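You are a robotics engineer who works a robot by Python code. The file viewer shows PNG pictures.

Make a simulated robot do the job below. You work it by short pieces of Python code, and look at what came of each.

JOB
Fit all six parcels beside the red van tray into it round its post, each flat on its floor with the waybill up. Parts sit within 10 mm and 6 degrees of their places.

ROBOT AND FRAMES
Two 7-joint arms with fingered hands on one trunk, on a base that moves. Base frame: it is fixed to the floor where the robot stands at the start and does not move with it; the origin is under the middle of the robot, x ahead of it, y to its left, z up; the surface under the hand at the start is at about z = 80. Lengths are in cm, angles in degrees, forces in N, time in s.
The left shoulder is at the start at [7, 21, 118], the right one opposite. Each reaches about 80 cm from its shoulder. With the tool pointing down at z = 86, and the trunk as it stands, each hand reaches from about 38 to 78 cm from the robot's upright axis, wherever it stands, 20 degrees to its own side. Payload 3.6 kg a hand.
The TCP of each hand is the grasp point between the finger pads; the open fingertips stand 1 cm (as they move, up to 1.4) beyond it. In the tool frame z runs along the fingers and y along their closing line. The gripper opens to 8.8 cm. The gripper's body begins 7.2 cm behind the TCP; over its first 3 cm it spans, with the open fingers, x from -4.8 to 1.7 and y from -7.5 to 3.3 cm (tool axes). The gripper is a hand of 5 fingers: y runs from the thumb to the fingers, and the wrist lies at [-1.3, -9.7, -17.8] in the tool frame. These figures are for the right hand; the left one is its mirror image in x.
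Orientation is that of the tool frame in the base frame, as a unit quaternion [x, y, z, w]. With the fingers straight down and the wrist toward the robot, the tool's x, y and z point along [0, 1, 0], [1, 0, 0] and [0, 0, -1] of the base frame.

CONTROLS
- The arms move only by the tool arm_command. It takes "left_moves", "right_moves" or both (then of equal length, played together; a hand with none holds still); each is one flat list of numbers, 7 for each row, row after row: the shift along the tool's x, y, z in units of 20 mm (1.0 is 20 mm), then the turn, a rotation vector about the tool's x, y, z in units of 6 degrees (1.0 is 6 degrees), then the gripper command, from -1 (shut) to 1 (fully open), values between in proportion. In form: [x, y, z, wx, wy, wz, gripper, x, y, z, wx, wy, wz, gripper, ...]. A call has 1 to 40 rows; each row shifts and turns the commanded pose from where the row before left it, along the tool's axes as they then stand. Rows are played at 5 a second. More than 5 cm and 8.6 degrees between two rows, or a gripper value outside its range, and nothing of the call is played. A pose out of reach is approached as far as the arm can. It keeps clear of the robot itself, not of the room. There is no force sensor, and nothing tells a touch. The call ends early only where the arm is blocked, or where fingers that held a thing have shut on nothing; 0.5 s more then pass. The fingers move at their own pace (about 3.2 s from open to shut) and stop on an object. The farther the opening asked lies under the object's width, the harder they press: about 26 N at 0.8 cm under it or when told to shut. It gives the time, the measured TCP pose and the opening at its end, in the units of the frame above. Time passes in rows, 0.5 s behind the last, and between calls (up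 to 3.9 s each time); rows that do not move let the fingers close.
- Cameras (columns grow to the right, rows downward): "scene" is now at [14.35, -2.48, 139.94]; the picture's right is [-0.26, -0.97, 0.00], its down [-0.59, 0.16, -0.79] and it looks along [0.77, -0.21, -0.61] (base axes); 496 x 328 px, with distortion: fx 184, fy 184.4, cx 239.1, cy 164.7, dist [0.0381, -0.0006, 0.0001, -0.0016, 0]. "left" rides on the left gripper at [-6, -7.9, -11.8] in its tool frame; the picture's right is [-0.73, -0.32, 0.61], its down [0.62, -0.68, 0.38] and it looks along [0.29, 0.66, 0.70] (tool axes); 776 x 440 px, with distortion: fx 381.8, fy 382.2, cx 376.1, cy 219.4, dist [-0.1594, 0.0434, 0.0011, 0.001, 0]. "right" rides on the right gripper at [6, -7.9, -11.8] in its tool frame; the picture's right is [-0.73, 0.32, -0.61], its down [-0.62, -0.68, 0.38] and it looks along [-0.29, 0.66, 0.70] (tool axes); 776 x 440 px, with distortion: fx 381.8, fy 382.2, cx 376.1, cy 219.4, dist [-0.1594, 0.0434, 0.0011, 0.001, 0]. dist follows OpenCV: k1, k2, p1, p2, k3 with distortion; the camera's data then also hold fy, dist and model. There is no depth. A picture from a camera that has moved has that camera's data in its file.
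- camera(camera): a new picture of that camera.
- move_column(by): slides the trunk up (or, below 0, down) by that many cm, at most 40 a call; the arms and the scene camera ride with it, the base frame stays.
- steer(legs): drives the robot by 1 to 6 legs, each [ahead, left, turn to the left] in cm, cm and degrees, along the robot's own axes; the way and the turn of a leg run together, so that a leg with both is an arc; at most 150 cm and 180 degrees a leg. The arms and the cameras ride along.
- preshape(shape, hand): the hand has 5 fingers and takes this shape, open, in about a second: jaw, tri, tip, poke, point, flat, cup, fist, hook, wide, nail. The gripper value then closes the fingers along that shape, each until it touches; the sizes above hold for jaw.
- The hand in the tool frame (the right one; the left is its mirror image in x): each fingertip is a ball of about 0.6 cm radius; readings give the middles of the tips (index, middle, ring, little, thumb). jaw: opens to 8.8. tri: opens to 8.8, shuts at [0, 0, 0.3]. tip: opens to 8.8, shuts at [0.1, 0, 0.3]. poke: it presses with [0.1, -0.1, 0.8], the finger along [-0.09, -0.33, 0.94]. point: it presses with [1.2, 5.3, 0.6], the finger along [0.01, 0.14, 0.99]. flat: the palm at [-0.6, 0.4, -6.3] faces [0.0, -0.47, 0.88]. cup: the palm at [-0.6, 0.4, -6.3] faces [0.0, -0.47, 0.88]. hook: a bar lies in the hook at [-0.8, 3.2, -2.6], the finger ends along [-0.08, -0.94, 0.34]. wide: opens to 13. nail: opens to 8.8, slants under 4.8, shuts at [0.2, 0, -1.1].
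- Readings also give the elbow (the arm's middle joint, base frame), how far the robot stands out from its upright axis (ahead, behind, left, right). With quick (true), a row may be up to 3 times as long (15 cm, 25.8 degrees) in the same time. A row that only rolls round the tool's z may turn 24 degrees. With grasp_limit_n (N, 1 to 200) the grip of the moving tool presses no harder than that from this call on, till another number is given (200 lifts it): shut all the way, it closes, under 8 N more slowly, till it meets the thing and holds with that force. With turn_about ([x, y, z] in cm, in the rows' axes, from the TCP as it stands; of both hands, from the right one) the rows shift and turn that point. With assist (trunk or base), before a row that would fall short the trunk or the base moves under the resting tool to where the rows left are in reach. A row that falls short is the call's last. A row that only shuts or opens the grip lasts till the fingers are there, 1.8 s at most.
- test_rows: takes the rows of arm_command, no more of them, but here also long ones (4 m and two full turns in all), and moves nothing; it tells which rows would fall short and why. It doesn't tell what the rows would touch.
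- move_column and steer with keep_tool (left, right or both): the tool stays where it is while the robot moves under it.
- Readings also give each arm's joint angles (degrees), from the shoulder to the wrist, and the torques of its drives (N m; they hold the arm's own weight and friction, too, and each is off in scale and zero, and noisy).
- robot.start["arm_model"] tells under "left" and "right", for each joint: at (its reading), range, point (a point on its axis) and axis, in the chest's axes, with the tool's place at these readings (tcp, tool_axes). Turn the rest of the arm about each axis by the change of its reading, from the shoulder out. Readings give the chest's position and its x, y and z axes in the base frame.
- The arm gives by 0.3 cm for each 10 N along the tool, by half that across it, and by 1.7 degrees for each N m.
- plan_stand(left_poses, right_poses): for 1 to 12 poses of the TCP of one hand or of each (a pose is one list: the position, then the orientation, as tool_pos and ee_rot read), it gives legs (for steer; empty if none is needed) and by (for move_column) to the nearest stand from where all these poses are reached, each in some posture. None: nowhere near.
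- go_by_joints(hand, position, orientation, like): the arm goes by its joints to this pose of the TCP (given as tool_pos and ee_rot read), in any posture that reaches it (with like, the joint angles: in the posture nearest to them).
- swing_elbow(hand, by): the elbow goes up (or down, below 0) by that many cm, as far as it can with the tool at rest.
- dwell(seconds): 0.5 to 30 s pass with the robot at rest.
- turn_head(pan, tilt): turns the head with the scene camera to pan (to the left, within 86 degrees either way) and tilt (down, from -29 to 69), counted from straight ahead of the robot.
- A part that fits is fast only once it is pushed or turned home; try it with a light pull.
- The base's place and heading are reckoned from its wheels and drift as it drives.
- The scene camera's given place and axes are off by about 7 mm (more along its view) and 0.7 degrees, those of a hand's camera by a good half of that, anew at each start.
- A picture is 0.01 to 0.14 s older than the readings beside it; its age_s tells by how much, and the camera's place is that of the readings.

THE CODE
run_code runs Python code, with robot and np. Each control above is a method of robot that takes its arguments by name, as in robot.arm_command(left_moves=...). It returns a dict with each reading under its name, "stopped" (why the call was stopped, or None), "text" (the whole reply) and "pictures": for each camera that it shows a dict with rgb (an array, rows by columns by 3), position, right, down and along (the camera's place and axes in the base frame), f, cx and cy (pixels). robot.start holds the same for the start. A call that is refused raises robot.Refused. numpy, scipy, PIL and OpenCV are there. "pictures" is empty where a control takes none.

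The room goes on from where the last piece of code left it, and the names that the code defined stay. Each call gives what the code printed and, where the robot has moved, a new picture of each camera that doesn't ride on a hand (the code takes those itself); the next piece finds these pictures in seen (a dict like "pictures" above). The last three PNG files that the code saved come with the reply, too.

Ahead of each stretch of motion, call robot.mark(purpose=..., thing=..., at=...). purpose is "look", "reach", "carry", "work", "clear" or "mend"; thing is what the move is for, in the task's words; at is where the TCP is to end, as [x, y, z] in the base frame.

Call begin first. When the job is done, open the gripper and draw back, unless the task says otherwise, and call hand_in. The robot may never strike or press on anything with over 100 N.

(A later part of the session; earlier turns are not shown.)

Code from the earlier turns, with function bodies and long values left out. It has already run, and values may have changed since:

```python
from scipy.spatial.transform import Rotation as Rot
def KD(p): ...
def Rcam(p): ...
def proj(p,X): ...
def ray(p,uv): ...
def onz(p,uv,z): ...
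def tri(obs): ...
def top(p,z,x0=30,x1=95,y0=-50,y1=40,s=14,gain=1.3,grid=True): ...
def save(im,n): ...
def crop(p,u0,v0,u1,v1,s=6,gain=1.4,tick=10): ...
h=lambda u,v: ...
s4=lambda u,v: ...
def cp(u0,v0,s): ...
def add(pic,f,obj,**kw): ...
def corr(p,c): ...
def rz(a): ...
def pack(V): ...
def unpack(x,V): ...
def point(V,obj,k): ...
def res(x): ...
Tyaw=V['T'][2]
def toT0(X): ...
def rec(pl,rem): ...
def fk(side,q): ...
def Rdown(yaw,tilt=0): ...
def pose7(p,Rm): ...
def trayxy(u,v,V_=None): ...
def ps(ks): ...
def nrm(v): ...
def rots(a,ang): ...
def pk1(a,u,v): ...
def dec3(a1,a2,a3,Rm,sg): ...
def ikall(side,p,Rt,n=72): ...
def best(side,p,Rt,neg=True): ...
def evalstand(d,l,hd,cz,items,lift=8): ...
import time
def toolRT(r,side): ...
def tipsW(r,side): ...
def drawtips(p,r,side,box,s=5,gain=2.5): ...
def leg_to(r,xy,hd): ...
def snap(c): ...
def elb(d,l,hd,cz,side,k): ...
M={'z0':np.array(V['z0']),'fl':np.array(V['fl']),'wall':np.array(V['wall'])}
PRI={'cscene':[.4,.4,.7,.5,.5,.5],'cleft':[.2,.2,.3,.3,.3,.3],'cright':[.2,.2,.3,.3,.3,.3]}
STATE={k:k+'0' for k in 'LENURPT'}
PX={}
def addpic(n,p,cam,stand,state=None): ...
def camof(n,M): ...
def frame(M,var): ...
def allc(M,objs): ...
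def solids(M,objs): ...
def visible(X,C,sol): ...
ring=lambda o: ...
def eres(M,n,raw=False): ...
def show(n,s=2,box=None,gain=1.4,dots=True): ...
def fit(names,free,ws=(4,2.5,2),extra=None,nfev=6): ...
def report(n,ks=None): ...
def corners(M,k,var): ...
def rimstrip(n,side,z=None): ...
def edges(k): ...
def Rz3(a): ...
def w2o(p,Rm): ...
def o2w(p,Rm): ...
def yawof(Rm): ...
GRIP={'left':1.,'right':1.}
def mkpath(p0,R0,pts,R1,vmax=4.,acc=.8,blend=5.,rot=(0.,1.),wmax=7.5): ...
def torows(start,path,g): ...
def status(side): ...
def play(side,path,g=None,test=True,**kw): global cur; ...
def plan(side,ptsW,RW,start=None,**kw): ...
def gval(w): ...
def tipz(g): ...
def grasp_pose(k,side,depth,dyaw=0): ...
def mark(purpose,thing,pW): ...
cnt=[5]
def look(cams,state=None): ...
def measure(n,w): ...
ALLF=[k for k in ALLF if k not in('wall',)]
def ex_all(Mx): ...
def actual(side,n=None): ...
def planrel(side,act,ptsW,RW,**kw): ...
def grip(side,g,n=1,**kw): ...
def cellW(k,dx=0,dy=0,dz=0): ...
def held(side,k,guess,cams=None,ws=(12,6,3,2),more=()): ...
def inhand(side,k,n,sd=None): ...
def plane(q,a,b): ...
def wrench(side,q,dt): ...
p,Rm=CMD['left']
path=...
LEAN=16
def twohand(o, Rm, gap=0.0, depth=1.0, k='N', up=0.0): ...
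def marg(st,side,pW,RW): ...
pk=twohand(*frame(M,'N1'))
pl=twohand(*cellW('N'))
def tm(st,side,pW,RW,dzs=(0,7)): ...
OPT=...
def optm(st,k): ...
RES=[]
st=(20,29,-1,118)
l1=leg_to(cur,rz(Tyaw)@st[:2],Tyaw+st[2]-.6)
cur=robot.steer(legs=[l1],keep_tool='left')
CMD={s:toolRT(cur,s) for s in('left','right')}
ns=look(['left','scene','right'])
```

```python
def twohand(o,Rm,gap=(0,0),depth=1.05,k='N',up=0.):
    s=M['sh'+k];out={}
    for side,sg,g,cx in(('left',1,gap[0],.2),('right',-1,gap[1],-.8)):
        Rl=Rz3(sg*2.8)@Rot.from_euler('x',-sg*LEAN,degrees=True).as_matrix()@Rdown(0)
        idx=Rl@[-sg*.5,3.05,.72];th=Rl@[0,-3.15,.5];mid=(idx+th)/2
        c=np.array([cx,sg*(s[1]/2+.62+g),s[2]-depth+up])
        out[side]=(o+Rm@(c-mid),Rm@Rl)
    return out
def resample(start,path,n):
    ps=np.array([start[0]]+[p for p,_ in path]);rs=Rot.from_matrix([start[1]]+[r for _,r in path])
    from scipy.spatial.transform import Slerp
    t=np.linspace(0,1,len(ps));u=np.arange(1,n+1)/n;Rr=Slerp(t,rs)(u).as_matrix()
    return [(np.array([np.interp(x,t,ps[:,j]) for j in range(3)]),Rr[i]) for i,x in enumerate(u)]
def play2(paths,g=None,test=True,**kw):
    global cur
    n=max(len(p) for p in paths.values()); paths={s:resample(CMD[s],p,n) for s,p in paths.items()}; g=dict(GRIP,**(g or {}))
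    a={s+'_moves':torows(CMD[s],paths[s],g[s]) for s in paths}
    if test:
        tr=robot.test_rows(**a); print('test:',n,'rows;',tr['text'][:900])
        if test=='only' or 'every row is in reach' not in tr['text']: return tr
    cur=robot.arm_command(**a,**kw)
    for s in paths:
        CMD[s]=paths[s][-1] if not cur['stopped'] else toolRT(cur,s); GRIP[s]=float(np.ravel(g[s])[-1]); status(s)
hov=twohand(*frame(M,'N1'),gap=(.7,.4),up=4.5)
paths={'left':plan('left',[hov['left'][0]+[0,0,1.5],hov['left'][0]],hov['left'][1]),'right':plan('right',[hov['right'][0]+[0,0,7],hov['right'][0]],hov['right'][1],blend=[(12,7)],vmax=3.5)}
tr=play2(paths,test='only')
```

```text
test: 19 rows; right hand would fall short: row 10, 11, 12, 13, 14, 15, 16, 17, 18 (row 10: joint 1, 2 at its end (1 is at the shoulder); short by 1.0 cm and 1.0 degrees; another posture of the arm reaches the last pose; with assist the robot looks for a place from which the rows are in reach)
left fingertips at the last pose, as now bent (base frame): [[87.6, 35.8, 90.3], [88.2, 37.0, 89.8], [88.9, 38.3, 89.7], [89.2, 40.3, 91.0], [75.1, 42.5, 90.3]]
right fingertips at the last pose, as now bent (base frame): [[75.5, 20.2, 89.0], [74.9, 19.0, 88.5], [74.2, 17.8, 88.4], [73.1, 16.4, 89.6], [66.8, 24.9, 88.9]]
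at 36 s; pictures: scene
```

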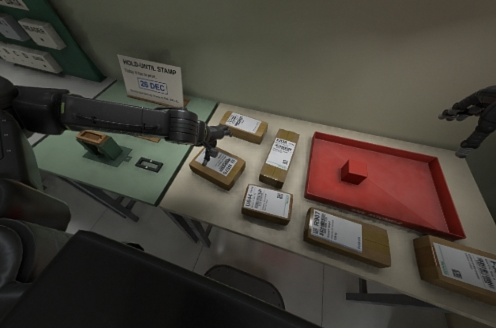

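```python
def chestRT(r): return np.array(r['chest position']),np.array(r['chest axes']).T
def bestW(side,pW,RW):
    c,Rc=chestRT(cur);p,Rm=w2o(pW,RW);return best(side,Rc.T@(p-c),Rc.T@Rm)
via=hov['right'][0]+[-1,-5,9]
m,qv,_=bestW('right',via,hov['right'][1]); print(m,qv)
c,Rc=chestRT(cur);q0=np.array(cur['right_joint angles'])
for t in np.linspace(0,1,11):
    p,Rm,pts,_=fk('right',q0+(qv-q0)*t);p=c+Rc@p;e=c+Rc@pts[3];w=c+Rc@pts[5]
    print('%.1f'%t,toT0(p),'%.1f'%p[2],'z axis',(Rc@Rm)[:,2],'elbow',toT0(e),'%.0f'%e[2],'wrist',toT0(w),'%.0f'%w[2])
```

```text
19.94308393777179 [ 127.1    -2.35 -127.06  119.43   64.67  -57.29  151.52]
0.0 [68.73  0.53] 112.0 z axis [ 0. -0. -1.] elbow [ 34.82 -16.1 ] 135 wrist [59.01 -0.51] 130
0.1 [67.47 -5.89] 111.3 z axis [ 0.14  0.21 -0.97] elbow [ 29.8  -19.92] 130 wrist [56.49 -8.08] 128
0.2 [67.   -7.22] 108.3 z axis [ 0.28  0.42 -0.86] elbow [ 27.79 -22.1 ] 124 wrist [ 55.21 -11.87] 124
0.3 [68.1  -3.33] 105.3 z axis [ 0.36  0.61 -0.7 ] elbow [ 29.26 -22.52] 117 wrist [ 56.16 -11.26] 120
0.4 [69.77  4.83] 103.9 z axis [ 0.36  0.76 -0.54] elbow [ 33.81 -21.15] 112 wrist [58.73 -6.49] 117
0.5 [70.18 15.44] 104.5 z axis [ 0.26  0.87 -0.43] elbow [ 40.26 -18.13] 110 wrist [61.17  1.41] 116
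0.6 [68.12 26.18] 105.6 z axis [ 0.12  0.91 -0.41] elbow [ 47.01 -13.7 ] 111 wrist [61.73 10.83] 117
0.7 [64.08 34.78] 105.5 z axis [-0.02  0.87 -0.5 ] elbow [52.43 -8.19] 115 wrist [59.76 19.96] 119
0.8 [60.3  39.47] 103.1 z axis [-0.08  0.74 -0.67] elbow [55.33 -1.96] 122 wrist [56.19 27.15] 119
0.9 [59.49 39.5 ] 99.5 z axis [-0.03  0.53 -0.85] elbow [55.13  4.61] 129 wrist [53.02 31.29] 117
1.0 [63.04 35.29] 97.9 z axis [ 0.14  0.24 -0.96] elbow [51.94 11.18] 135 wrist [52.05 32.07] 115
at 36 s; pictures: none, as the robot has not moved
```

```python
via=np.r_[rz(Tyaw)@[66,15],102]; Rv=Rot.from_matrix([hov['right'][1],o2w(*CMD['right'])[1]]).mean().as_matrix()
m,qv,_=bestW('right',via,Rv); print(m,qv)
ok=True
for t in np.linspace(0,1,11):
    p,Rm,pts,_=fk('right',q0+(qv-q0)*t);p=c+Rc@p;e=c+Rc@pts[3]
    print('%.1f'%t,toT0(p),'%.1f'%p[2],'z axis',(Rc@Rm)[:,2],'elbow',toT0(e),'%.0f'%e[2]); ok&=toT0(p)[1]<30 and p[2]>95 and toT0(p)[0]<85
if ok and qv[2]<-50 and m>10:
    mark('reach','parcel N570',pk['right'][0])
    ps_=pose7(*w2o(via,Rv))
    cur=robot.go_by_joints(hand='right',position=ps_[:3],orientation=ps_[3:],like=[float(v) for v in qv]); CMD['right']=w2o(via,Rv); status('right')
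    paths={'left':plan('left',[hov['left'][0]+[0,0,1.5],hov['left'][0]],hov['left'][1]),'right':plan('right',[hov['right'][0]+[0,0,6],hov['right'][0]],hov['right'][1],blend=[(12,6)],vmax=3.5)}
    tr=play2(paths,g={'left':gval(5),'right':2*5/8.8-1})
    if tr is None:
        ns=look(['left','scene','right']); fit(ns,[],ws=(8,4,2)); print([M['j'+n] for n in ns])
        save(show(ns[0]),'a.png'); save(show(ns[2]),'b.png'); save(show(ns[1],5,(120,70,400,260)),'c.png')
```

```text
12.664306821520853 [ 125.44   45.16 -126.95  131.34   60.46  -61.47  104.63]
0.0 [68.73  0.53] 112.0 z axis [ 0. -0. -1.] elbow [ 34.82 -16.1 ] 135
0.1 [66.95 -5.87] 111.7 z axis [ 0.07  0.08 -0.99] elbow [ 30.07 -18.78] 133
0.2 [65.34 -8.94] 109.8 z axis [ 0.15  0.19 -0.97] elbow [ 27.05 -20.8 ] 129
0.3 [64.76 -8.59] 107.0 z axis [ 0.21  0.32 -0.92] elbow [ 26.18 -22.08] 124
0.4 [65.25 -5.28] 104.4 z axis [ 0.24  0.44 -0.87] elbow [ 27.49 -22.6 ] 120
0.5 [66.17  0.07] 102.9 z axis [ 0.23  0.53 -0.82] elbow [ 30.59 -22.35] 117
0.6 [66.75  6.23] 102.3 z axis [ 0.18  0.58 -0.8 ] elbow [ 34.81 -21.41] 116
0.7 [66.62 11.86] 102.1 z axis [ 0.11  0.56 -0.82] elbow [ 39.27 -19.83] 117
0.8 [66.05 15.74] 102.0 z axis [ 0.06  0.48 -0.87] elbow [ 43.09 -17.74] 120
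0.9 [65.74 16.98] 101.7 z axis [ 0.04  0.33 -0.94] elbow [ 45.51 -15.22] 124
1.0 [66.28 15.12] 102.0 z axis [ 0.06  0.12 -0.99] elbow [ 45.99 -12.38] 130
t 40.4 stop None | tcp [ 67.61  -3.1  102.01] yaw -23.58 | err [0.   0.04 0.01] [-0.04 -0.1   0.09] | w 8.78
  q [122.2, 47.4, -122.9, 131.8, 59.9, -64.2, 102.8] tq [10.8, -1.81, 5.28, -0.36, -0.29, -0.2, 0.05] elbow [ 45.89 -12.87] 128.86 chest 118.06
  tips [[0.51, 4.89, 0.18], [-0.97, 5.02, 0.33], [-2.25, 4.99, -0.02], [-3.6, 4.81, -1.62], [-0.04, -5.03, 0.08]]
test: 13 rows; every row is in reach
left fingertips at the last pose, as now bent (base frame): [[87.6, 35.8, 90.3], [88.2, 37.0, 89.8], [88.8, 38.3, 89.7], [89.1, 40.3, 91.0], [75.1, 42.5, 90.4]]
right fingertips at the last pose, as now bent (base frame): [[75.6, 20.1, 88.8], [75.0, 18.9, 88.3], [74.3, 17.7, 88.3], [73.3, 16.4, 89.4], [66.9, 24.8, 88.8]]
t 44.1 stop None | tcp [80.63 39.   88.92] yaw -25.26 | err [-0.22  0.09  0.05] [0.14 0.25 0.16] | w 5.02
  q [93.9, 80.3, -117.4, 112.7, 74.5, -28.7, 35.0] tq [7.35, -1.93, 4.79, 0.24, 0.03, 0.41, 0.22] elbow [35.8  79.77] 117.54 chest 118.05
  tips [[-0.52, 3.13, 0.34], [0.92, 3.12, 0.34], [2.32, 3.18, 0.05], [3.44, 3.29, -1.07], [-0.01, -3.15, 0.38]]
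t 44.1 stop None | tcp [70.82 22.29 88.84] yaw -30.89 | err [ 0.08  0.11 -0.03] [ 0.01 -0.09  0.14] | w 5.12
  q [92.2, -1.6, -114.8, 107.3, 45.2, -79.9, 141.9] tq [12.58, 0.81, 5.45, 0.82, -0.35, -0.33, 0.02] elbow [57.26 11.29] 117.8 chest 118.05
  tips [[0.52, 3.12, 0.34], [-0.85, 3.05, 0.38], [-2.29, 3.18, 0.04], [-3.63, 3.35, -1.02], [0.03, -3.14, 0.37]]
[array([-0.05,  0.02,  0.  ,  0.02,  0.18, -0.06]), array([ 0.02,  0.05,  0.03,  0.  , -0.  ,  0.02]), array([ 0.17,  0.11,  0.1 , -0.06, -0.  ,  0.09])]
at 44 s; pictures: scene, a.png, b.png, c.png
```

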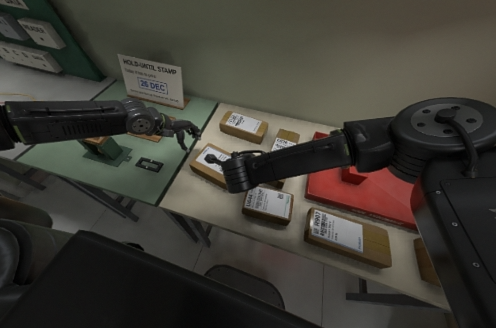

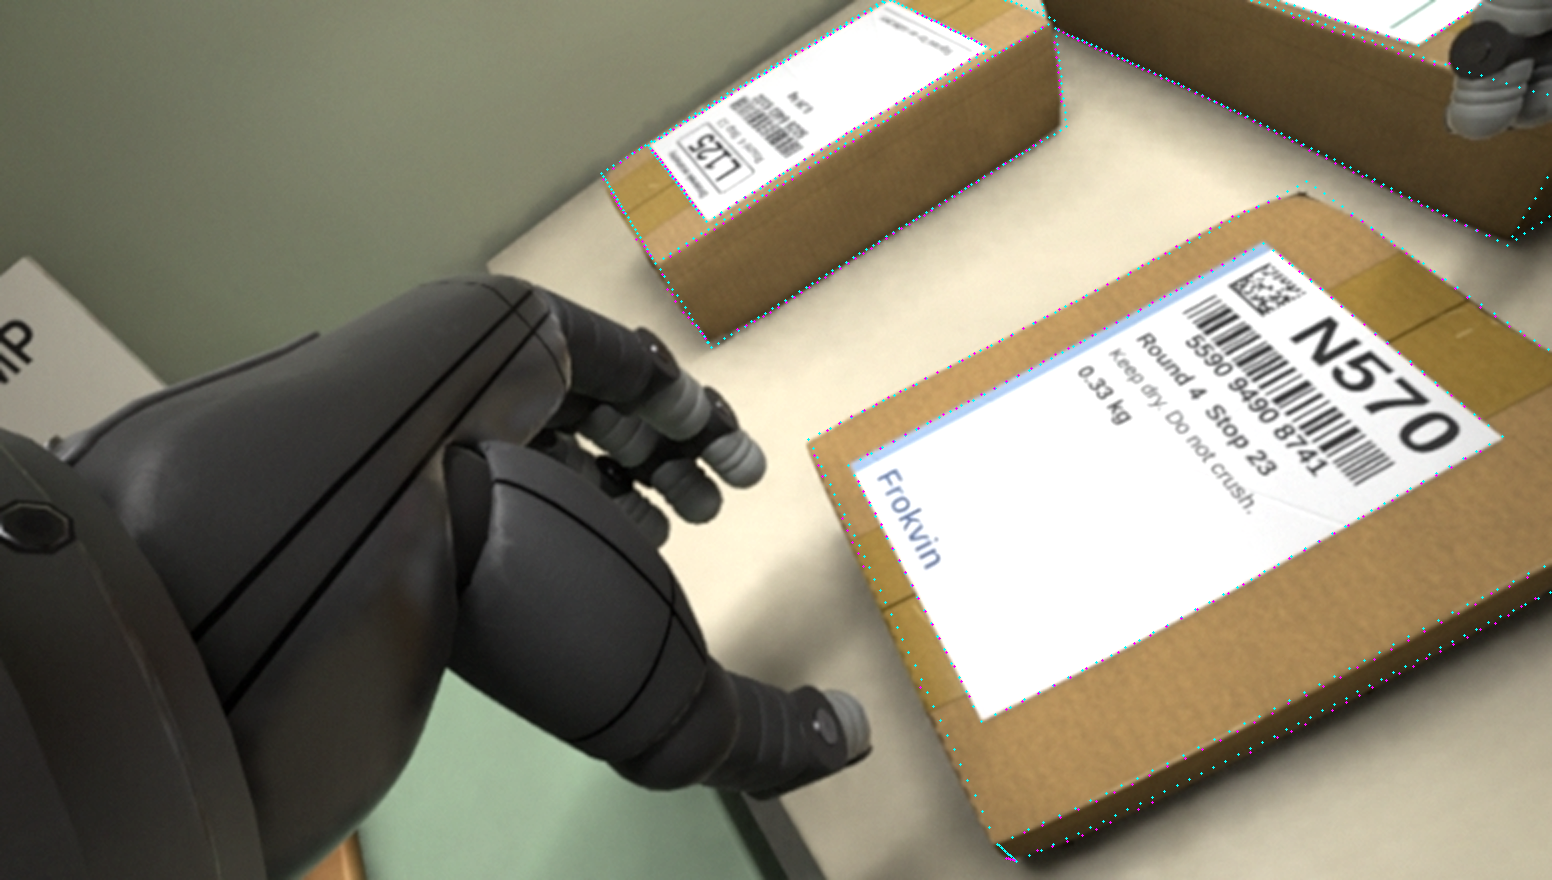

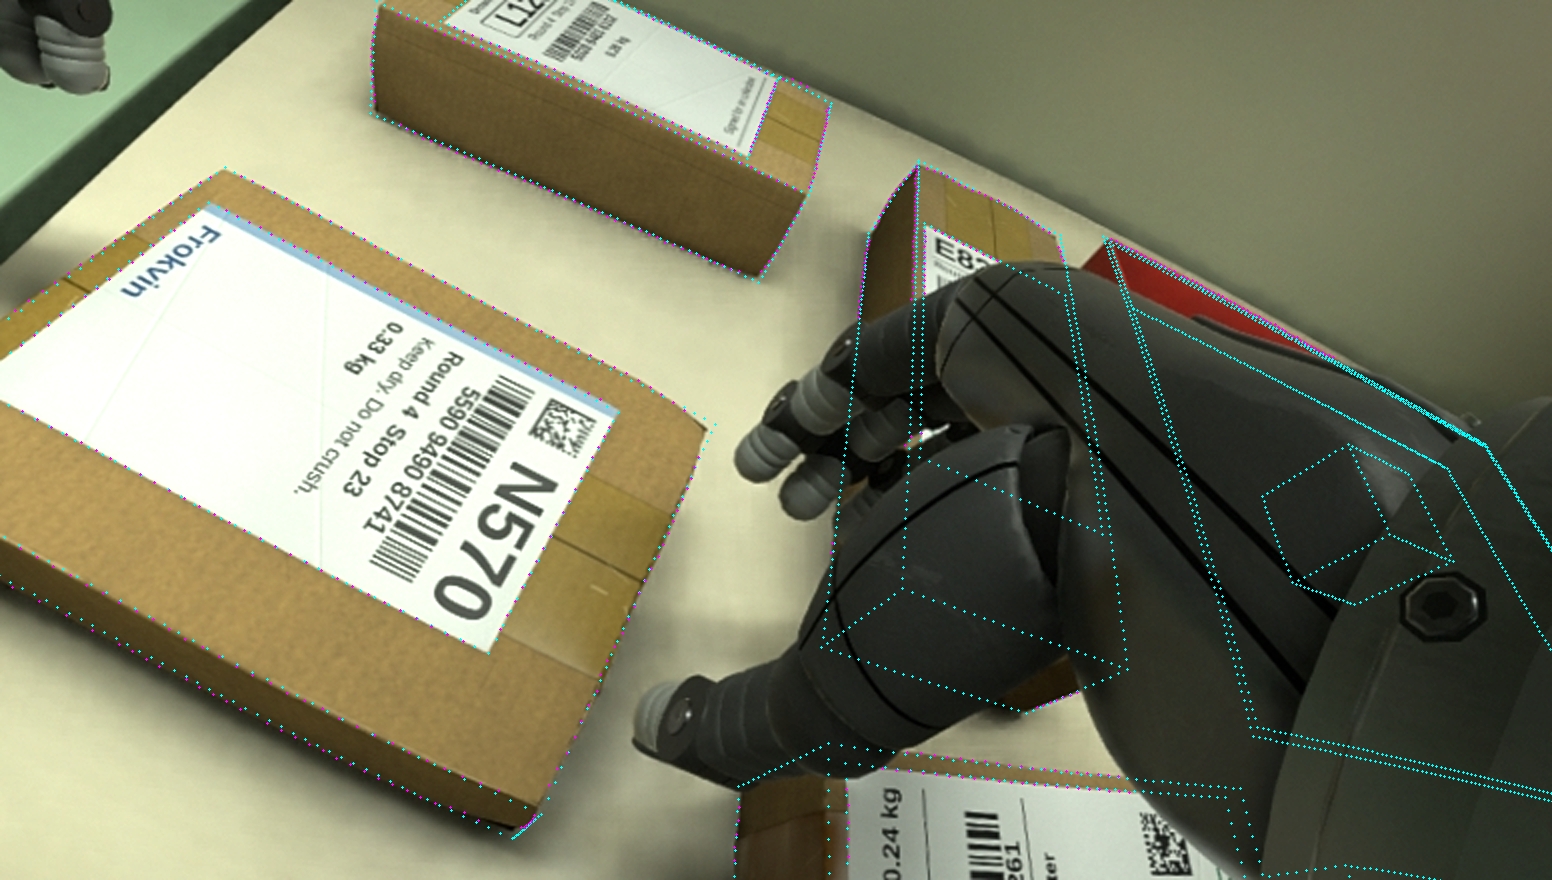

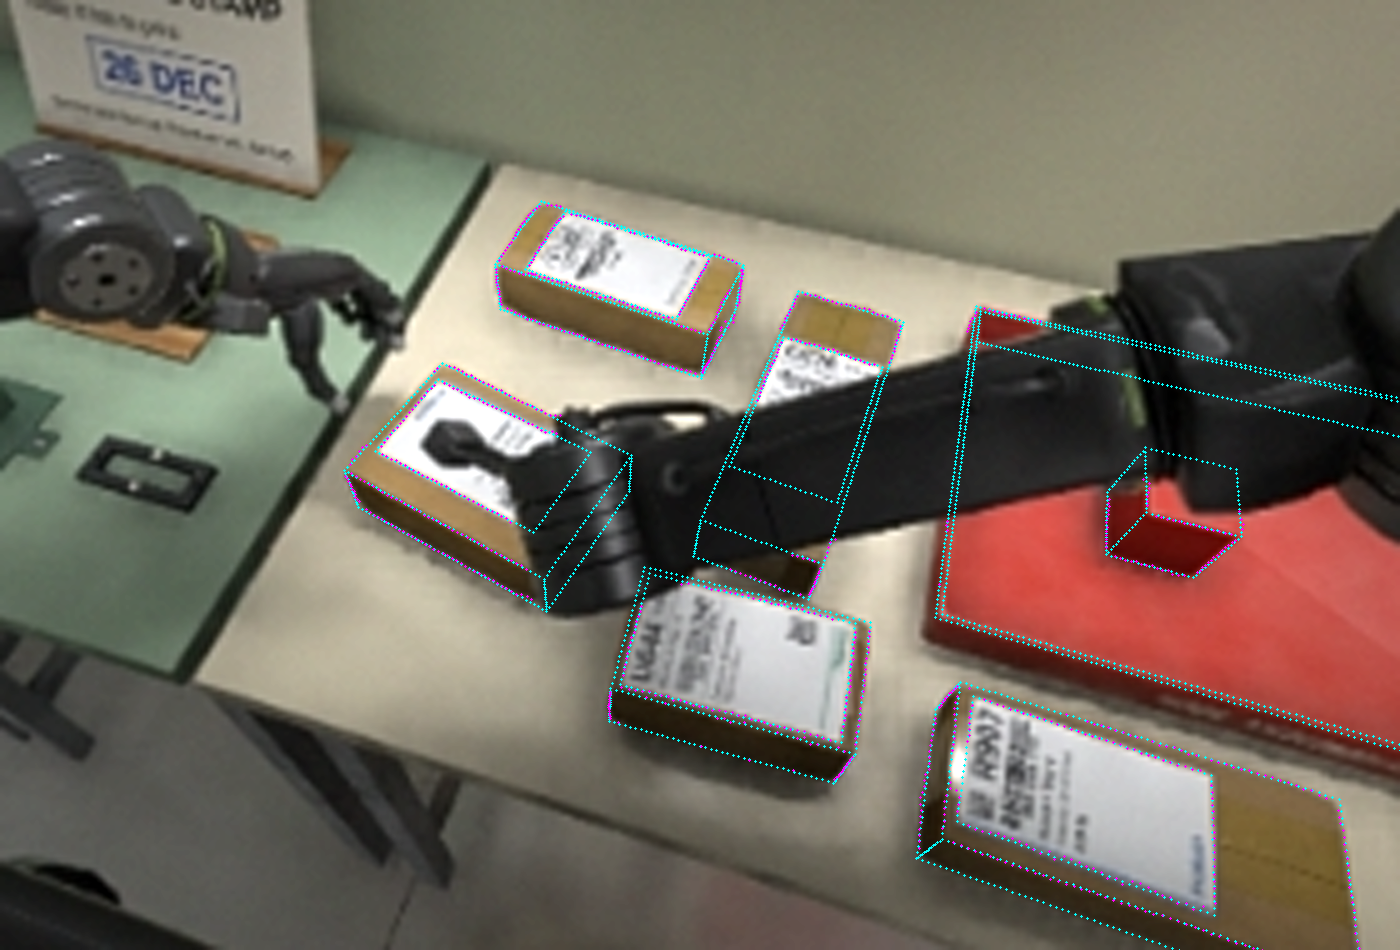

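```python
nL,nS,nR=ns
def tipimg(n,side,box,s=8):
    r=PX[n]['r'];return drawtips(corr(PX[n]['p'],M['c'+PX[n]['cam']]),r,side,box,s,1.8)
save(np.vstack([np.hstack([tipimg(nL,'left',(325,205,395,275),7),tipimg(nL,'left',(380,325,450,395),7),tipimg(nL,'right',(705,15,775,85),7)]),
 np.hstack([tipimg(nR,'right',(355,205,425,275),7),tipimg(nR,'right',(300,325,370,395),7),tipimg(nR,'left',(0,0,70,70),7)])]),'a.png')
```

```text
at 44 s; pictures: a.png
```

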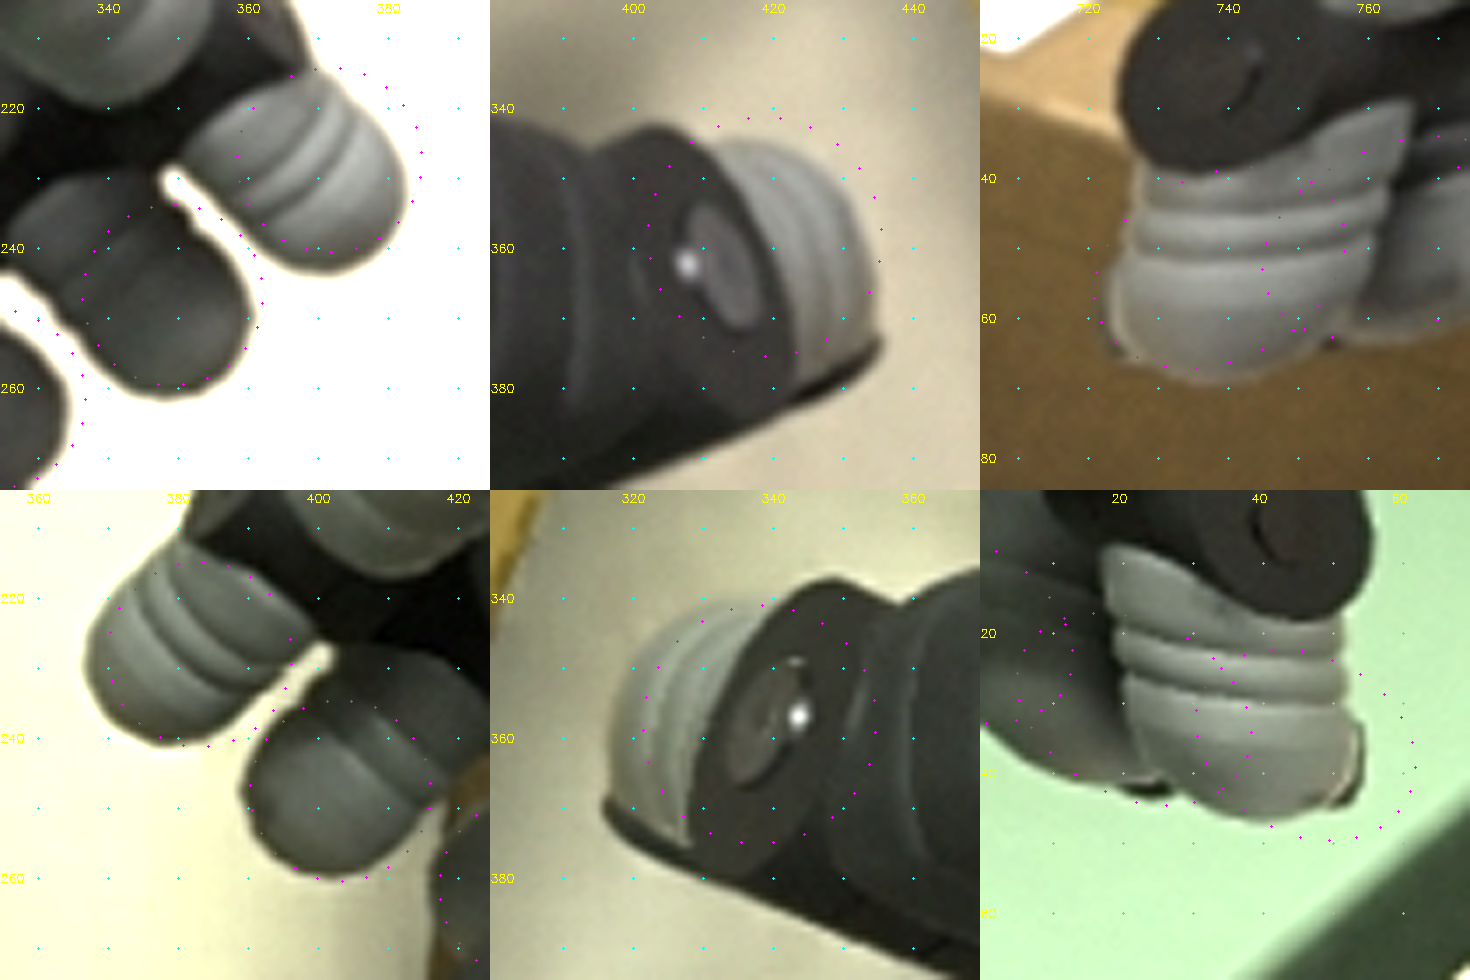

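```python
TIPOBS=[(nL,nL,0,(370.5,231.5)),(nL,nL,1,(348.3,249)),(nL,nL,4,(418,362)),(nL,nR,0,(740,55)),(nR,nR,0,(379,228.5)),(nR,nR,1,(401.5,247)),(nR,nR,4,(334,358)),(nR,nL,0,(39,33)),
('L0','L0',0,(357,202.5)),('L0','L0',1,(336.5,221.5)),('L0','L0',2,(313,235)),('L0','L0',4,(435.5,413)),('R0','R0',0,(392.5,201)),('R0','R0',1,(413,219)),('R0','R0',2,(437,233)),('R0','R0',4,(314.5,414))]
PX['L0']['r']=PX['R0']['r']=robot.start
def actualM(side,n,Mx):
    p,Rm=toolRT(PX[n]['r'],side); q0=corr(PX[n]['p'],Mx['c'+side]); q=camof(n,Mx); Q=Rcam(q).T@Rcam(q0)
    return q['position']+Q@(p-q0['position']),Q@Rm
def tipres(Mx):
    r=[];A={n:actualM(PX[n]['cam'],n,Mx) for n in {t[1] for t in TIPOBS}};Cq={n:camof(n,Mx) for n in A}
    for n,m,i,uv in TIPOBS:
        a=A[m];r+=list(proj(Cq[n],a[0]+a[1]@PX[m]['r'][PX[m]['cam']+'_fingertips'][i])-uv)
    return np.array(r)
ex2=lambda Mx:list(ex_all(Mx))+list(tipres(Mx)/1.6)
names=[n for n in PX if n not in('L7','S7','L8','S8','S9','S6')]
t=time.time();sd=fit(names,ALLF+['stD','N1'],ws=(2.5,),extra=ex2);print(time.time()-t)
for k in sd:
    if k[0]!='j' or k[1]!='S': print(k,M[k],'  +-',sd[k])
print(tipres(M))
for side,n in(('left',nL),('right',nR)):
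    a=actual(side,n);o,Rm=frame(M,'N1');print(side,a[0]-o2w(*CMD[side])[0],((a[0]+np.array(cur[side+'_fingertips'])@a[1].T-o)@Rm).round(2).tolist())
o,Rm=frame(M,'E0');print('in E',((a[0]+np.array(cur[side+'_fingertips'])@a[1].T-o)@Rm).round(2).tolist())
```

```text
10.264121294021606
z0 [80.08]   +- [0.06]
fl [0.53]   +- [0.05]
shT [28.89 41.93  3.69]   +- [0.04 0.06 0.04]
T0 [ 74.58 -23.54 -15.47]   +- [0.08 0.07 0.09]
shpost [ 5.5   5.69  6.14 -1.11  6.51]   +- [0.03 0.02 0.04 0.03 0.02]
cscene [ 0.24 -0.5  -0.33 -0.76 -0.11 -0.91]   +- [0.07 0.07 0.07 0.06 0.06 0.07]
cleft [-0.06 -0.08  0.06 -0.26  0.73 -0.02]   +- [0.03 0.03 0.05 0.06 0.06 0.06]
cright [ 0.19  0.13  0.16 -0.21 -0.11 -0.06]   +- [0.03 0.03 0.05 0.07 0.07 0.06]
stB [-0.07 -0.05  0.09]   +- [0.07 0.09 0.08]
stC [-0.25 -0.42  0.67]   +- [0.07 0.09 0.07]
shL [ 8.42 18.41  5.17  0.09  0.13 -0.03  7.65 13.09]   +- [0.04 0.04 0.02 0.02 0.02 0.18 0.02 0.02]
shE [23.31  8.49  5.01 -0.14  0.01  0.14 13.09  7.64]   +- [0.04 0.02 0.02 0.02 0.01 0.08 0.02 0.01]
shN [11.45 16.42  4.79  0.56  0.84  0.74  7.62 13.07]   +- [0.03 0.04 0.03 0.01 0.01 0.12 0.01 0.02]
shU [ 8.44 14.36  5.67  0.    0.2   0.39  7.64 13.01]   +- [0.03 0.03 0.03 0.02 0.01 0.16 0.01 0.02]
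shR [ 9.5  20.42  4.74  0.11  2.93 -1.24  7.61 13.05]   +- [0.03 0.03 0.03 0.01 0.01 0.11 0.01 0.02]
shP [10.58 15.5   5.42 -0.11  0.47  1.59  7.64 13.07]   +- [0.03 0.04 0.05 0.02 0.02 0.18 0.02 0.03]
L0 [ 96.    21.75 -21.62]   +- [0.1  0.09 0.17]
E0 [ 81.47   7.54 -20.69]   +- [0.08 0.08 0.1 ]
N0 [ 77.05  29.78 -28.21]   +- [0.09 0.08 0.14]
U0 [ 62.29  13.26 -12.94]   +- [0.07 0.07 0.16]
R0 [ 54.19  -8.33 -16.21]   +- [0.06 0.06 0.12]
P0 [ 47.85 -34.98 -15.98]   +- [0.07 0.07 0.17]
ins [0.33 0.68 0.58]   +- [0.01 0.02 0.05]
stD [-0.24 -0.46  0.36]   +- [0.07 0.1  0.07]
N1 [ 76.19  30.29 -28.16]   +- [0.09 0.08 0.15]
jL0 [-0.01 -0.04 -0.02  0.02 -0.03  0.01]   +- [0.05 0.05 0.05 0.06 0.06 0.06]
jR0 [-0.02  0.   -0.04 -0.03  0.04 -0.07]   +- [0.05 0.06 0.05 0.07 0.06 0.06]
jL2 [-0.01 -0.   -0.05  0.01  0.08  0.07]   +- [0.05 0.06 0.05 0.06 0.06 0.06]
jR2 [ 0.01 -0.02 -0.06  0.1   0.02 -0.02]   +- [0.06 0.06 0.05 0.07 0.07 0.07]
jL5 [-0.07  0.02 -0.02  0.02  0.02  0.01]   +- [0.05 0.06 0.05 0.08 0.08 0.07]
jR5 [ 0.01  0.02  0.03 -0.03  0.03 -0.03]   +- [0.06 0.07 0.06 0.08 0.08 0.08]
jL6 [ 0.02 -0.07  0.03 -0.   -0.02 -0.04]   +- [0.05 0.05 0.04 0.07 0.06 0.06]
jL9 [ 0.07  0.03 -0.   -0.02 -0.02 -0.02]   +- [0.05 0.05 0.04 0.07 0.06 0.06]
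jL10 [ 0.04  0.02  0.02 -0.05 -0.03  0.02]   +- [0.04 0.05 0.04 0.07 0.06 0.06]
jR10 [-0.08 -0.04 -0.01 -0.   -0.13  0.08]   +- [0.06 0.06 0.05 0.07 0.07 0.06]
jL11 [-0.03  0.02  0.    0.01  0.08 -0.06]   +- [0.05 0.05 0.04 0.06 0.06 0.06]
jR11 [ 0.05  0.03  0.07 -0.03  0.02  0.03]   +- [0.05 0.05 0.05 0.07 0.07 0.06]
[ 1.7  -1.94  1.41 -0.12  2.03 -0.25  0.86 -1.    1.2  -0.88 -0.92  0.25  0.1   0.73 -0.34  1.23 -1.09  1.76 -0.43 -0.75 -1.37  1.12 -2.92 -0.26
 -0.04  0.45 -0.24  1.08 -1.73  0.8   0.76 -1.61]
left [-0.22  0.1   0.04] [[3.01, 9.4, 8.63], [2.93, 10.79, 8.24], [2.92, 12.21, 8.13], [2.96, 13.6, 8.89], [-3.28, 9.56, 8.49]]
right [ 0.08  0.03 -0.08] [[2.28, -9.17, 8.54], [2.15, -10.47, 8.12], [2.21, -11.95, 8.05], [2.3, -13.54, 8.7], [-4.0, -9.33, 8.37]]
in E [[-11.9, 10.04, 8.54], [-12.2, 8.76, 8.12], [-12.34, 7.29, 8.05], [-12.45, 5.7, 8.7], [-18.14, 10.69, 8.37]]
at 44 s; pictures: none, as the robot has not moved
```

```python
def shift(side,ds,Q=np.eye(3),about=None,start=None,**kw):
    # ds: list of world offsets from the present commanded pose; Q: world rotation about the point 'about'
    p,Rm=o2w(*(start or CMD[side])); e=np.zeros(3) if about is None else Q@(p-about)-(p-about)
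    return plan(side,[p+np.array(d)+e for d in ds],Q@Rm,start=start,**kw)
o,Rm=frame(M,'N1');yv=Rm[:,1];Z=np.array([0,0,1.])
free_r=cur
paths={}
for side,dz,dy in(('left',4.75,-1.1),('right',4.9,.87)):
    a=resample(CMD[side],shift(side,[-dz*Z],vmax=1.5,acc=.5),7); b=resample(a[-1],shift(side,[dy*yv],start=a[-1],vmax=.3,acc=.2),5); paths[side]=a+b
play2(paths)
def held2(k,guess,ws=(8,4,2),more=()):
    ns=look(['left','right','scene']); var=k+'h'+str(cnt[0]); M[var]=np.r_[guess[0],Rot.from_matrix(guess[1]).as_euler('xyz',degrees=True)]
    for n in ns: PX[n]['objs'][k]=var
    g0=M[var].copy(); sd=fit(ns,[var]+list(more),ws=ws,extra=lambda Mx:(Mx[var]-g0)/[1,1,1,5,5,5])
    inhand('left',k,ns[0],sd[var]); o,Rm=frame(M,var)
    for side,n in zip(('left','right'),ns):
        a=actual(side,n);print(side,'act-cmd (parcel axes)',(a[0]-o2w(*CMD[side])[0])@Rm,'j',M['j'+n],'tips in parcel',((a[0]+np.array(cur[side+'_fingertips'])@a[1].T-o)@Rm).round(2)[[0,1,4]].tolist())
    save(show(ns[0]),'a.png'); save(show(ns[1]),'b.png'); save(show(ns[2],4,(120,50,496,280)),'c.png')
    return ns,var
ns,var=held2('N',frame(M,'N1'))
```

```text
test: 12 rows; every row is in reach
left fingertips at the last pose, as now bent (base frame): [[83.4, 36.2, 84.1], [83.9, 37.4, 83.7], [84.6, 38.7, 83.6], [85.4, 39.9, 84.3], [77.9, 39.4, 84.0]]
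right fingertips at the last pose, as now bent (base frame): [[74.6, 21.9, 83.7], [73.9, 20.7, 83.4], [73.2, 19.4, 83.3], [72.5, 18.1, 83.9], [69.0, 24.7, 83.7]]
t 47.2 stop None | tcp [80.51 38.52 84.29] yaw -25.10 | err [0.1  0.56 0.17] [0.3  0.24 0.32] | w 5.02
  q [86.3, 76.3, -118.1, 109.6, 63.3, -21.9, 44.6] tq [7.04, -2.3, 4.44, 2.96, 0.33, 0.89, 0.32] elbow [37.65 79.54] 116.02 chest 118.1
  tips [[-0.33, 3.1, 0.39], [0.92, 3.12, 0.34], [2.32, 3.18, 0.05], [3.44, 3.29, -1.07], [-0.01, -3.15, 0.38]]
t 47.2 stop None | tcp [71.18 22.68 84.04] yaw -31.29 | err [-0.05 -0.28  0.07] [-0.12  0.01 -0.28] | w 5.09
  q [81.4, -1.8, -114.5, 101.2, 36.5, -81.2, 138.7] tq [12.14, -3.37, 7.12, 1.7, -1.07, 0.57, 0.14] elbow [56.94 11.45] 112.44 chest 118.1
  tips [[0.45, 3.1, 0.32], [-0.85, 3.05, 0.38], [-2.29, 3.18, 0.04], [-3.63, 3.35, -1.02], [-0.15, -3.2, 0.18]]
Nh12 [ 76.22  30.3   80.08  -0.24   0.03 -28.19] sd [0.02 0.02 0.02 0.13 0.14 0.1 ] 
  top centre in tool [-9.02 -0.39  1.97] up in tool (deg) [-15.47  -0.38] yaw rel -3.14 j [ 0.01 -0.02 -0.01 -0.07  0.05 -0.08]
  from its cell (far,left,up) [-20.78  40.33  -0.53] rot [ -0.23   0.05 -12.71]
left act-cmd (parcel axes) [-0.19  0.51  0.17] j [ 0.01 -0.02 -0.01 -0.07  0.05 -0.08] tips in parcel [[3.0, 8.97, 3.94], [2.95, 10.19, 3.65], [-3.26, 8.94, 3.91]]
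right act-cmd (parcel axes) [ 0.03 -0.09 -0.01] j [-0.21  0.    0.    0.02  0.02  0.03] tips in parcel [[2.22, -8.58, 3.66], [2.11, -9.81, 3.24], [-4.1, -8.85, 3.62]]
at 47 s; pictures: scene, a.png, b.png, c.png
```

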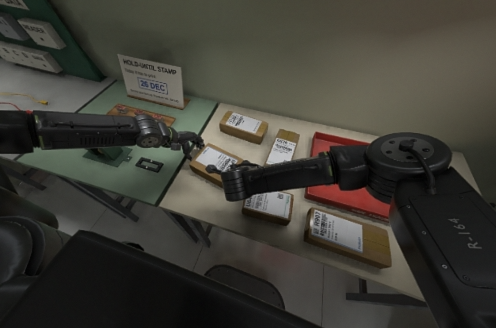

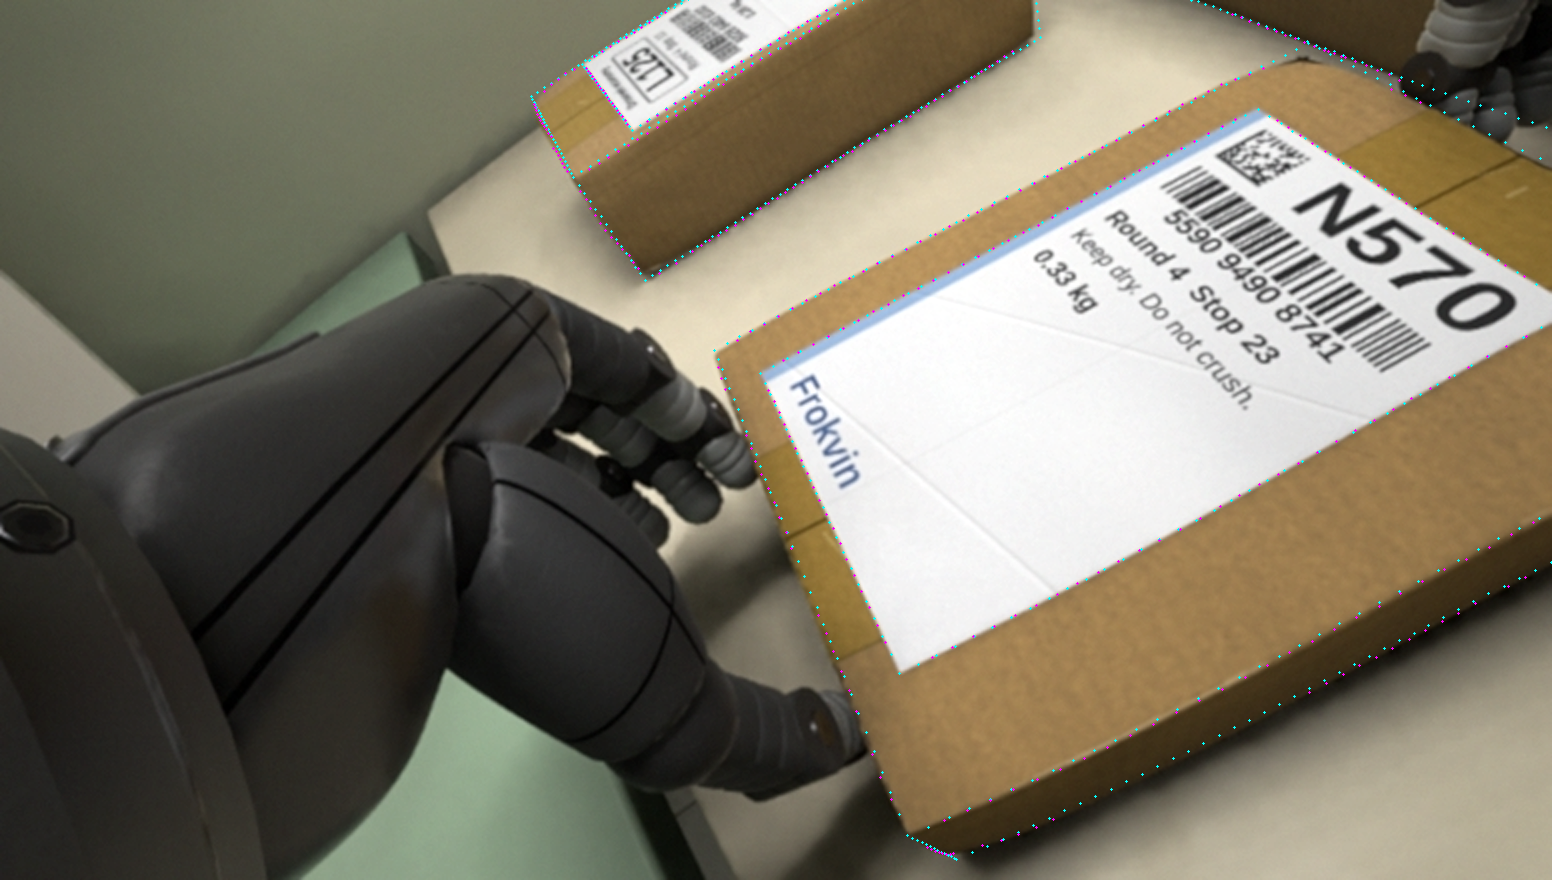

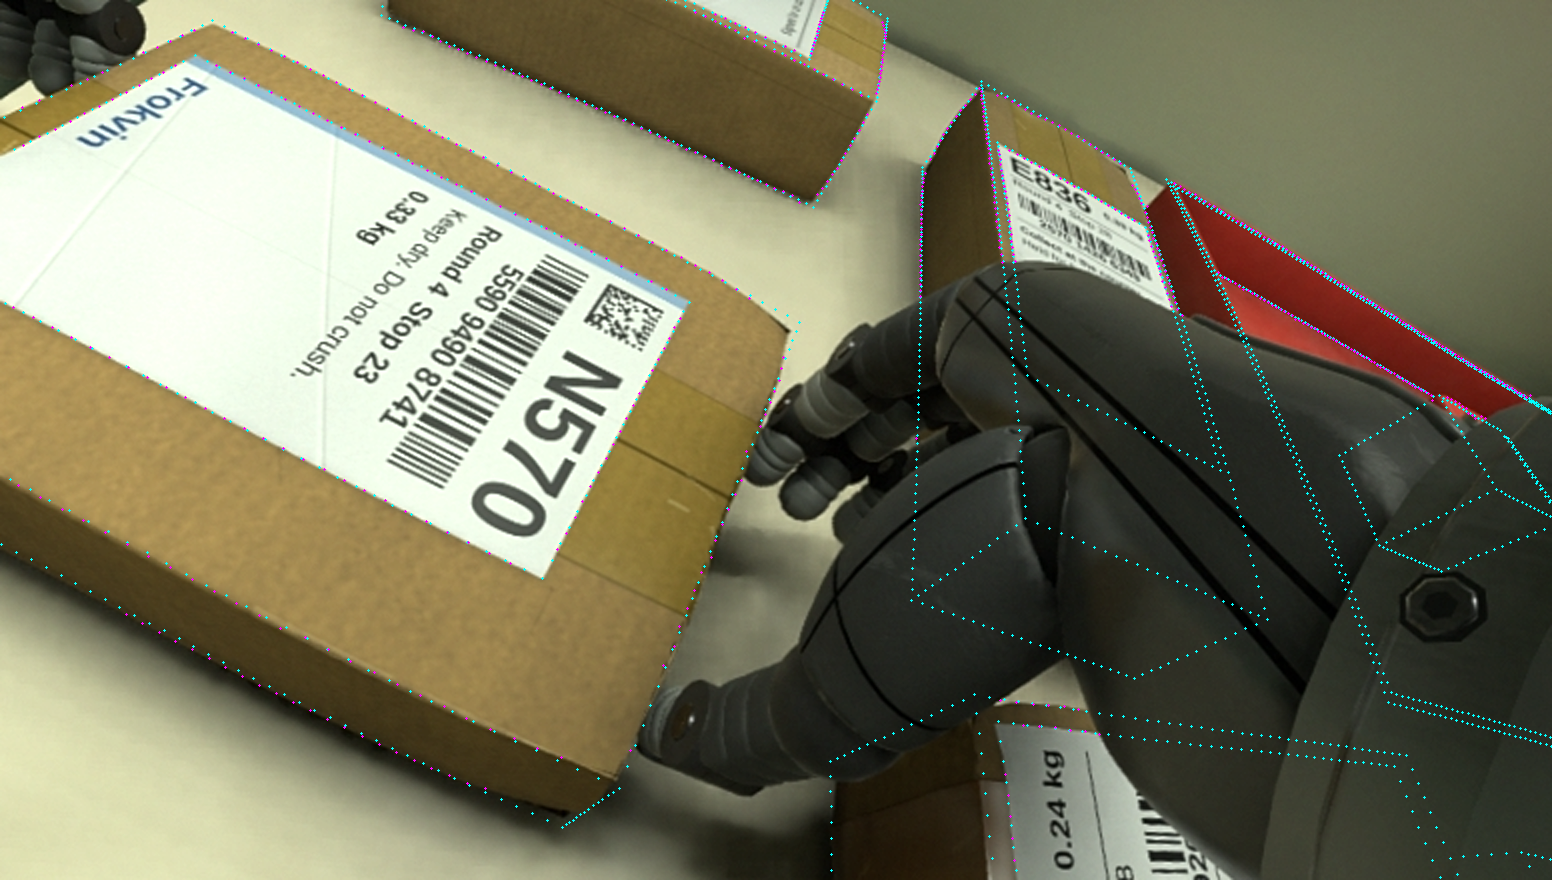

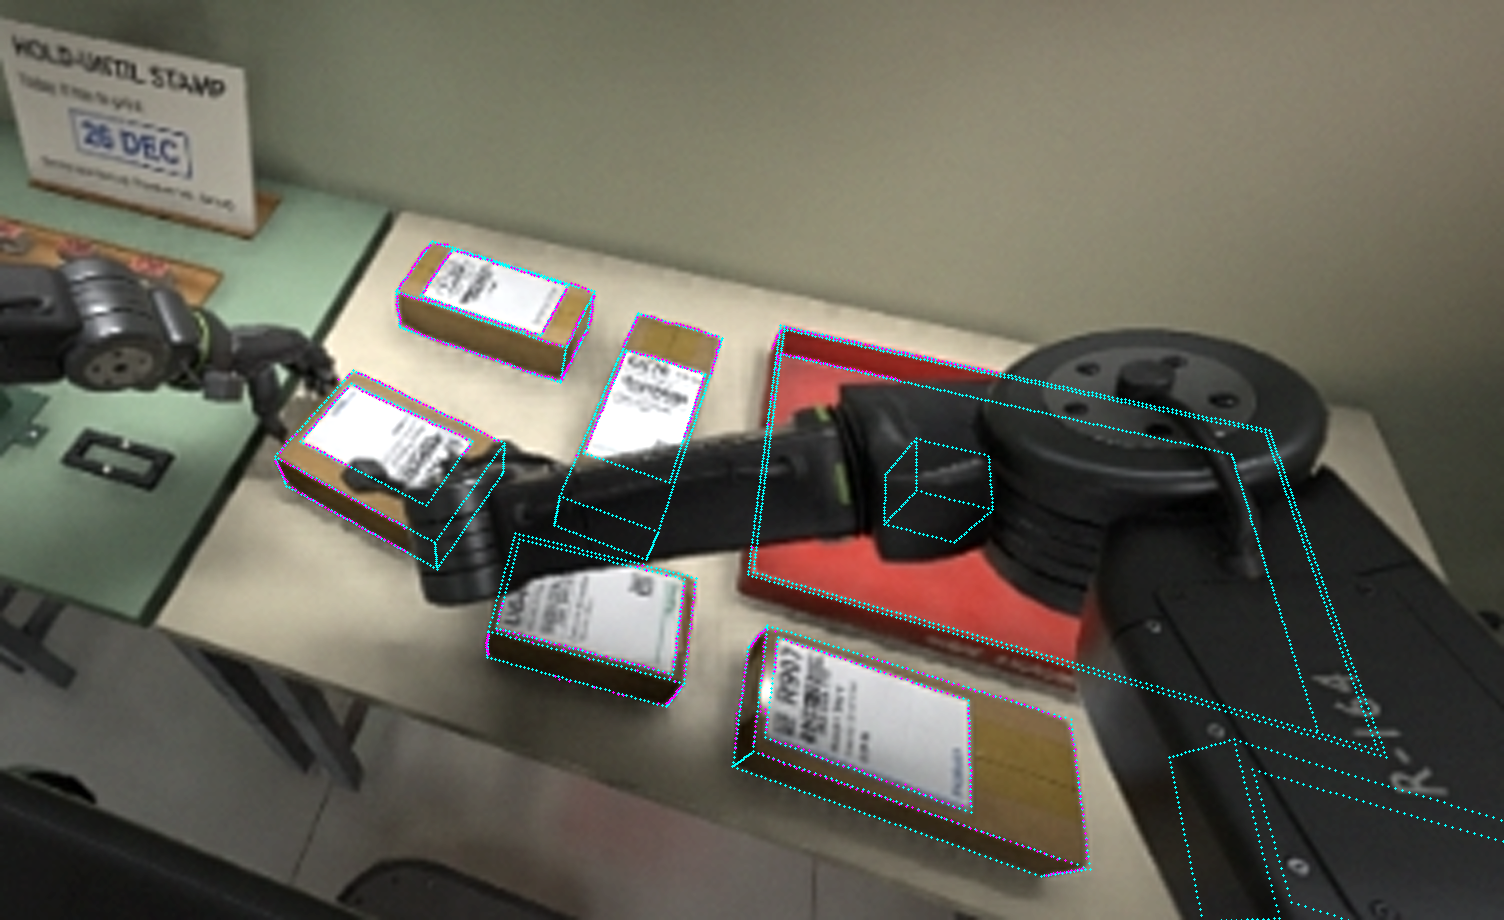

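```python
mark('carry','parcel N570',twohand(*cellW('N'))['left'][0])
paths={}
for side,dy in(('left',-.18),('right',.18)):
    a=resample(CMD[side],shift(side,[dy*yv]),2); b=resample(a[-1],shift(side,[2*Z],start=a[-1],vmax=.6,acc=.25),6); paths[side]=a+b
play2(paths)
o,Rm=frame(M,var)
ns,var=held2('N',(o+2*Z,Rm))
```

```text
test: 8 rows; every row is in reach
left fingertips at the last pose, as now bent (base frame): [[83.3, 36.2, 86.1], [83.9, 37.3, 85.7], [84.6, 38.5, 85.7], [85.3, 39.8, 86.3], [77.8, 39.2, 86.0]]
right fingertips at the last pose, as now bent (base frame): [[74.6, 21.9, 85.8], [74.0, 20.9, 85.5], [73.3, 19.6, 85.4], [72.6, 18.2, 86.0], [69.0, 24.8, 85.7]]
t 49.5 stop None | tcp [80.45 38.58 86.3 ] yaw -24.59 | err [0.13 0.77 0.18] [0.55 0.17 0.82] | w 4.97
  q [88.7, 78.0, -116.9, 111.7, 65.8, -25.4, 43.1] tq [6.65, -6.12, 4.88, 6.9, 1.25, 1.94, 0.39] elbow [36.97 79.59] 116.61 chest 118.07
  tips [[-0.52, 3.07, 0.28], [0.92, 3.12, 0.34], [2.32, 3.18, 0.05], [3.44, 3.29, -1.07], [-0.07, -3.18, 0.22]]
t 49.5 stop None | tcp [71.28 22.81 85.94] yaw -31.71 | err [-0.04 -0.31 -0.03] [-0.4   0.15 -0.7 ] | w 5.0
  q [84.9, -2.0, -114.0, 103.0, 40.0, -81.8, 139.5] tq [13.34, -4.78, 10.06, 1.17, -2.45, 1.89, 0.23] elbow [56.93 11.28] 114.24 chest 118.07
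  tips [[0.47, 3.09, 0.4], [-0.85, 3.05, 0.38], [-2.29, 3.18, 0.04], [-3.63, 3.35, -1.02], [-0.02, -3.16, 0.24]]
Nh13 [ 76.35  30.35  82.05   0.12  -0.53 -28.31] sd [0.02 0.02 0.02 0.14 0.14 0.1 ] 
  top centre in tool [-9.04 -0.3   2.03] up in tool (deg) [-15.51  -1.  ] yaw rel -3.76 j [-0.07  0.02 -0.08 -0.07  0.06 -0.05]
  from its cell (far,left,up) [-20.67  40.41   1.45] rot [  0.06  -0.54 -12.84]
left act-cmd (parcel axes) [-0.33  0.79  0.25] j [-0.07  0.02 -0.08 -0.07  0.06 -0.05] tips in parcel [[2.78, 8.88, 4.11], [2.73, 10.25, 3.67], [-3.49, 8.92, 4.16]]
right act-cmd (parcel axes) [ 0.17 -0.23 -0.18] j [-0.13  0.03  0.13  0.08  0.12  0.06] tips in parcel [[2.32, -8.59, 3.49], [2.2, -9.87, 3.16], [-3.95, -8.73, 3.55]]
at 49 s; pictures: scene, a.png, b.png, c.png
```

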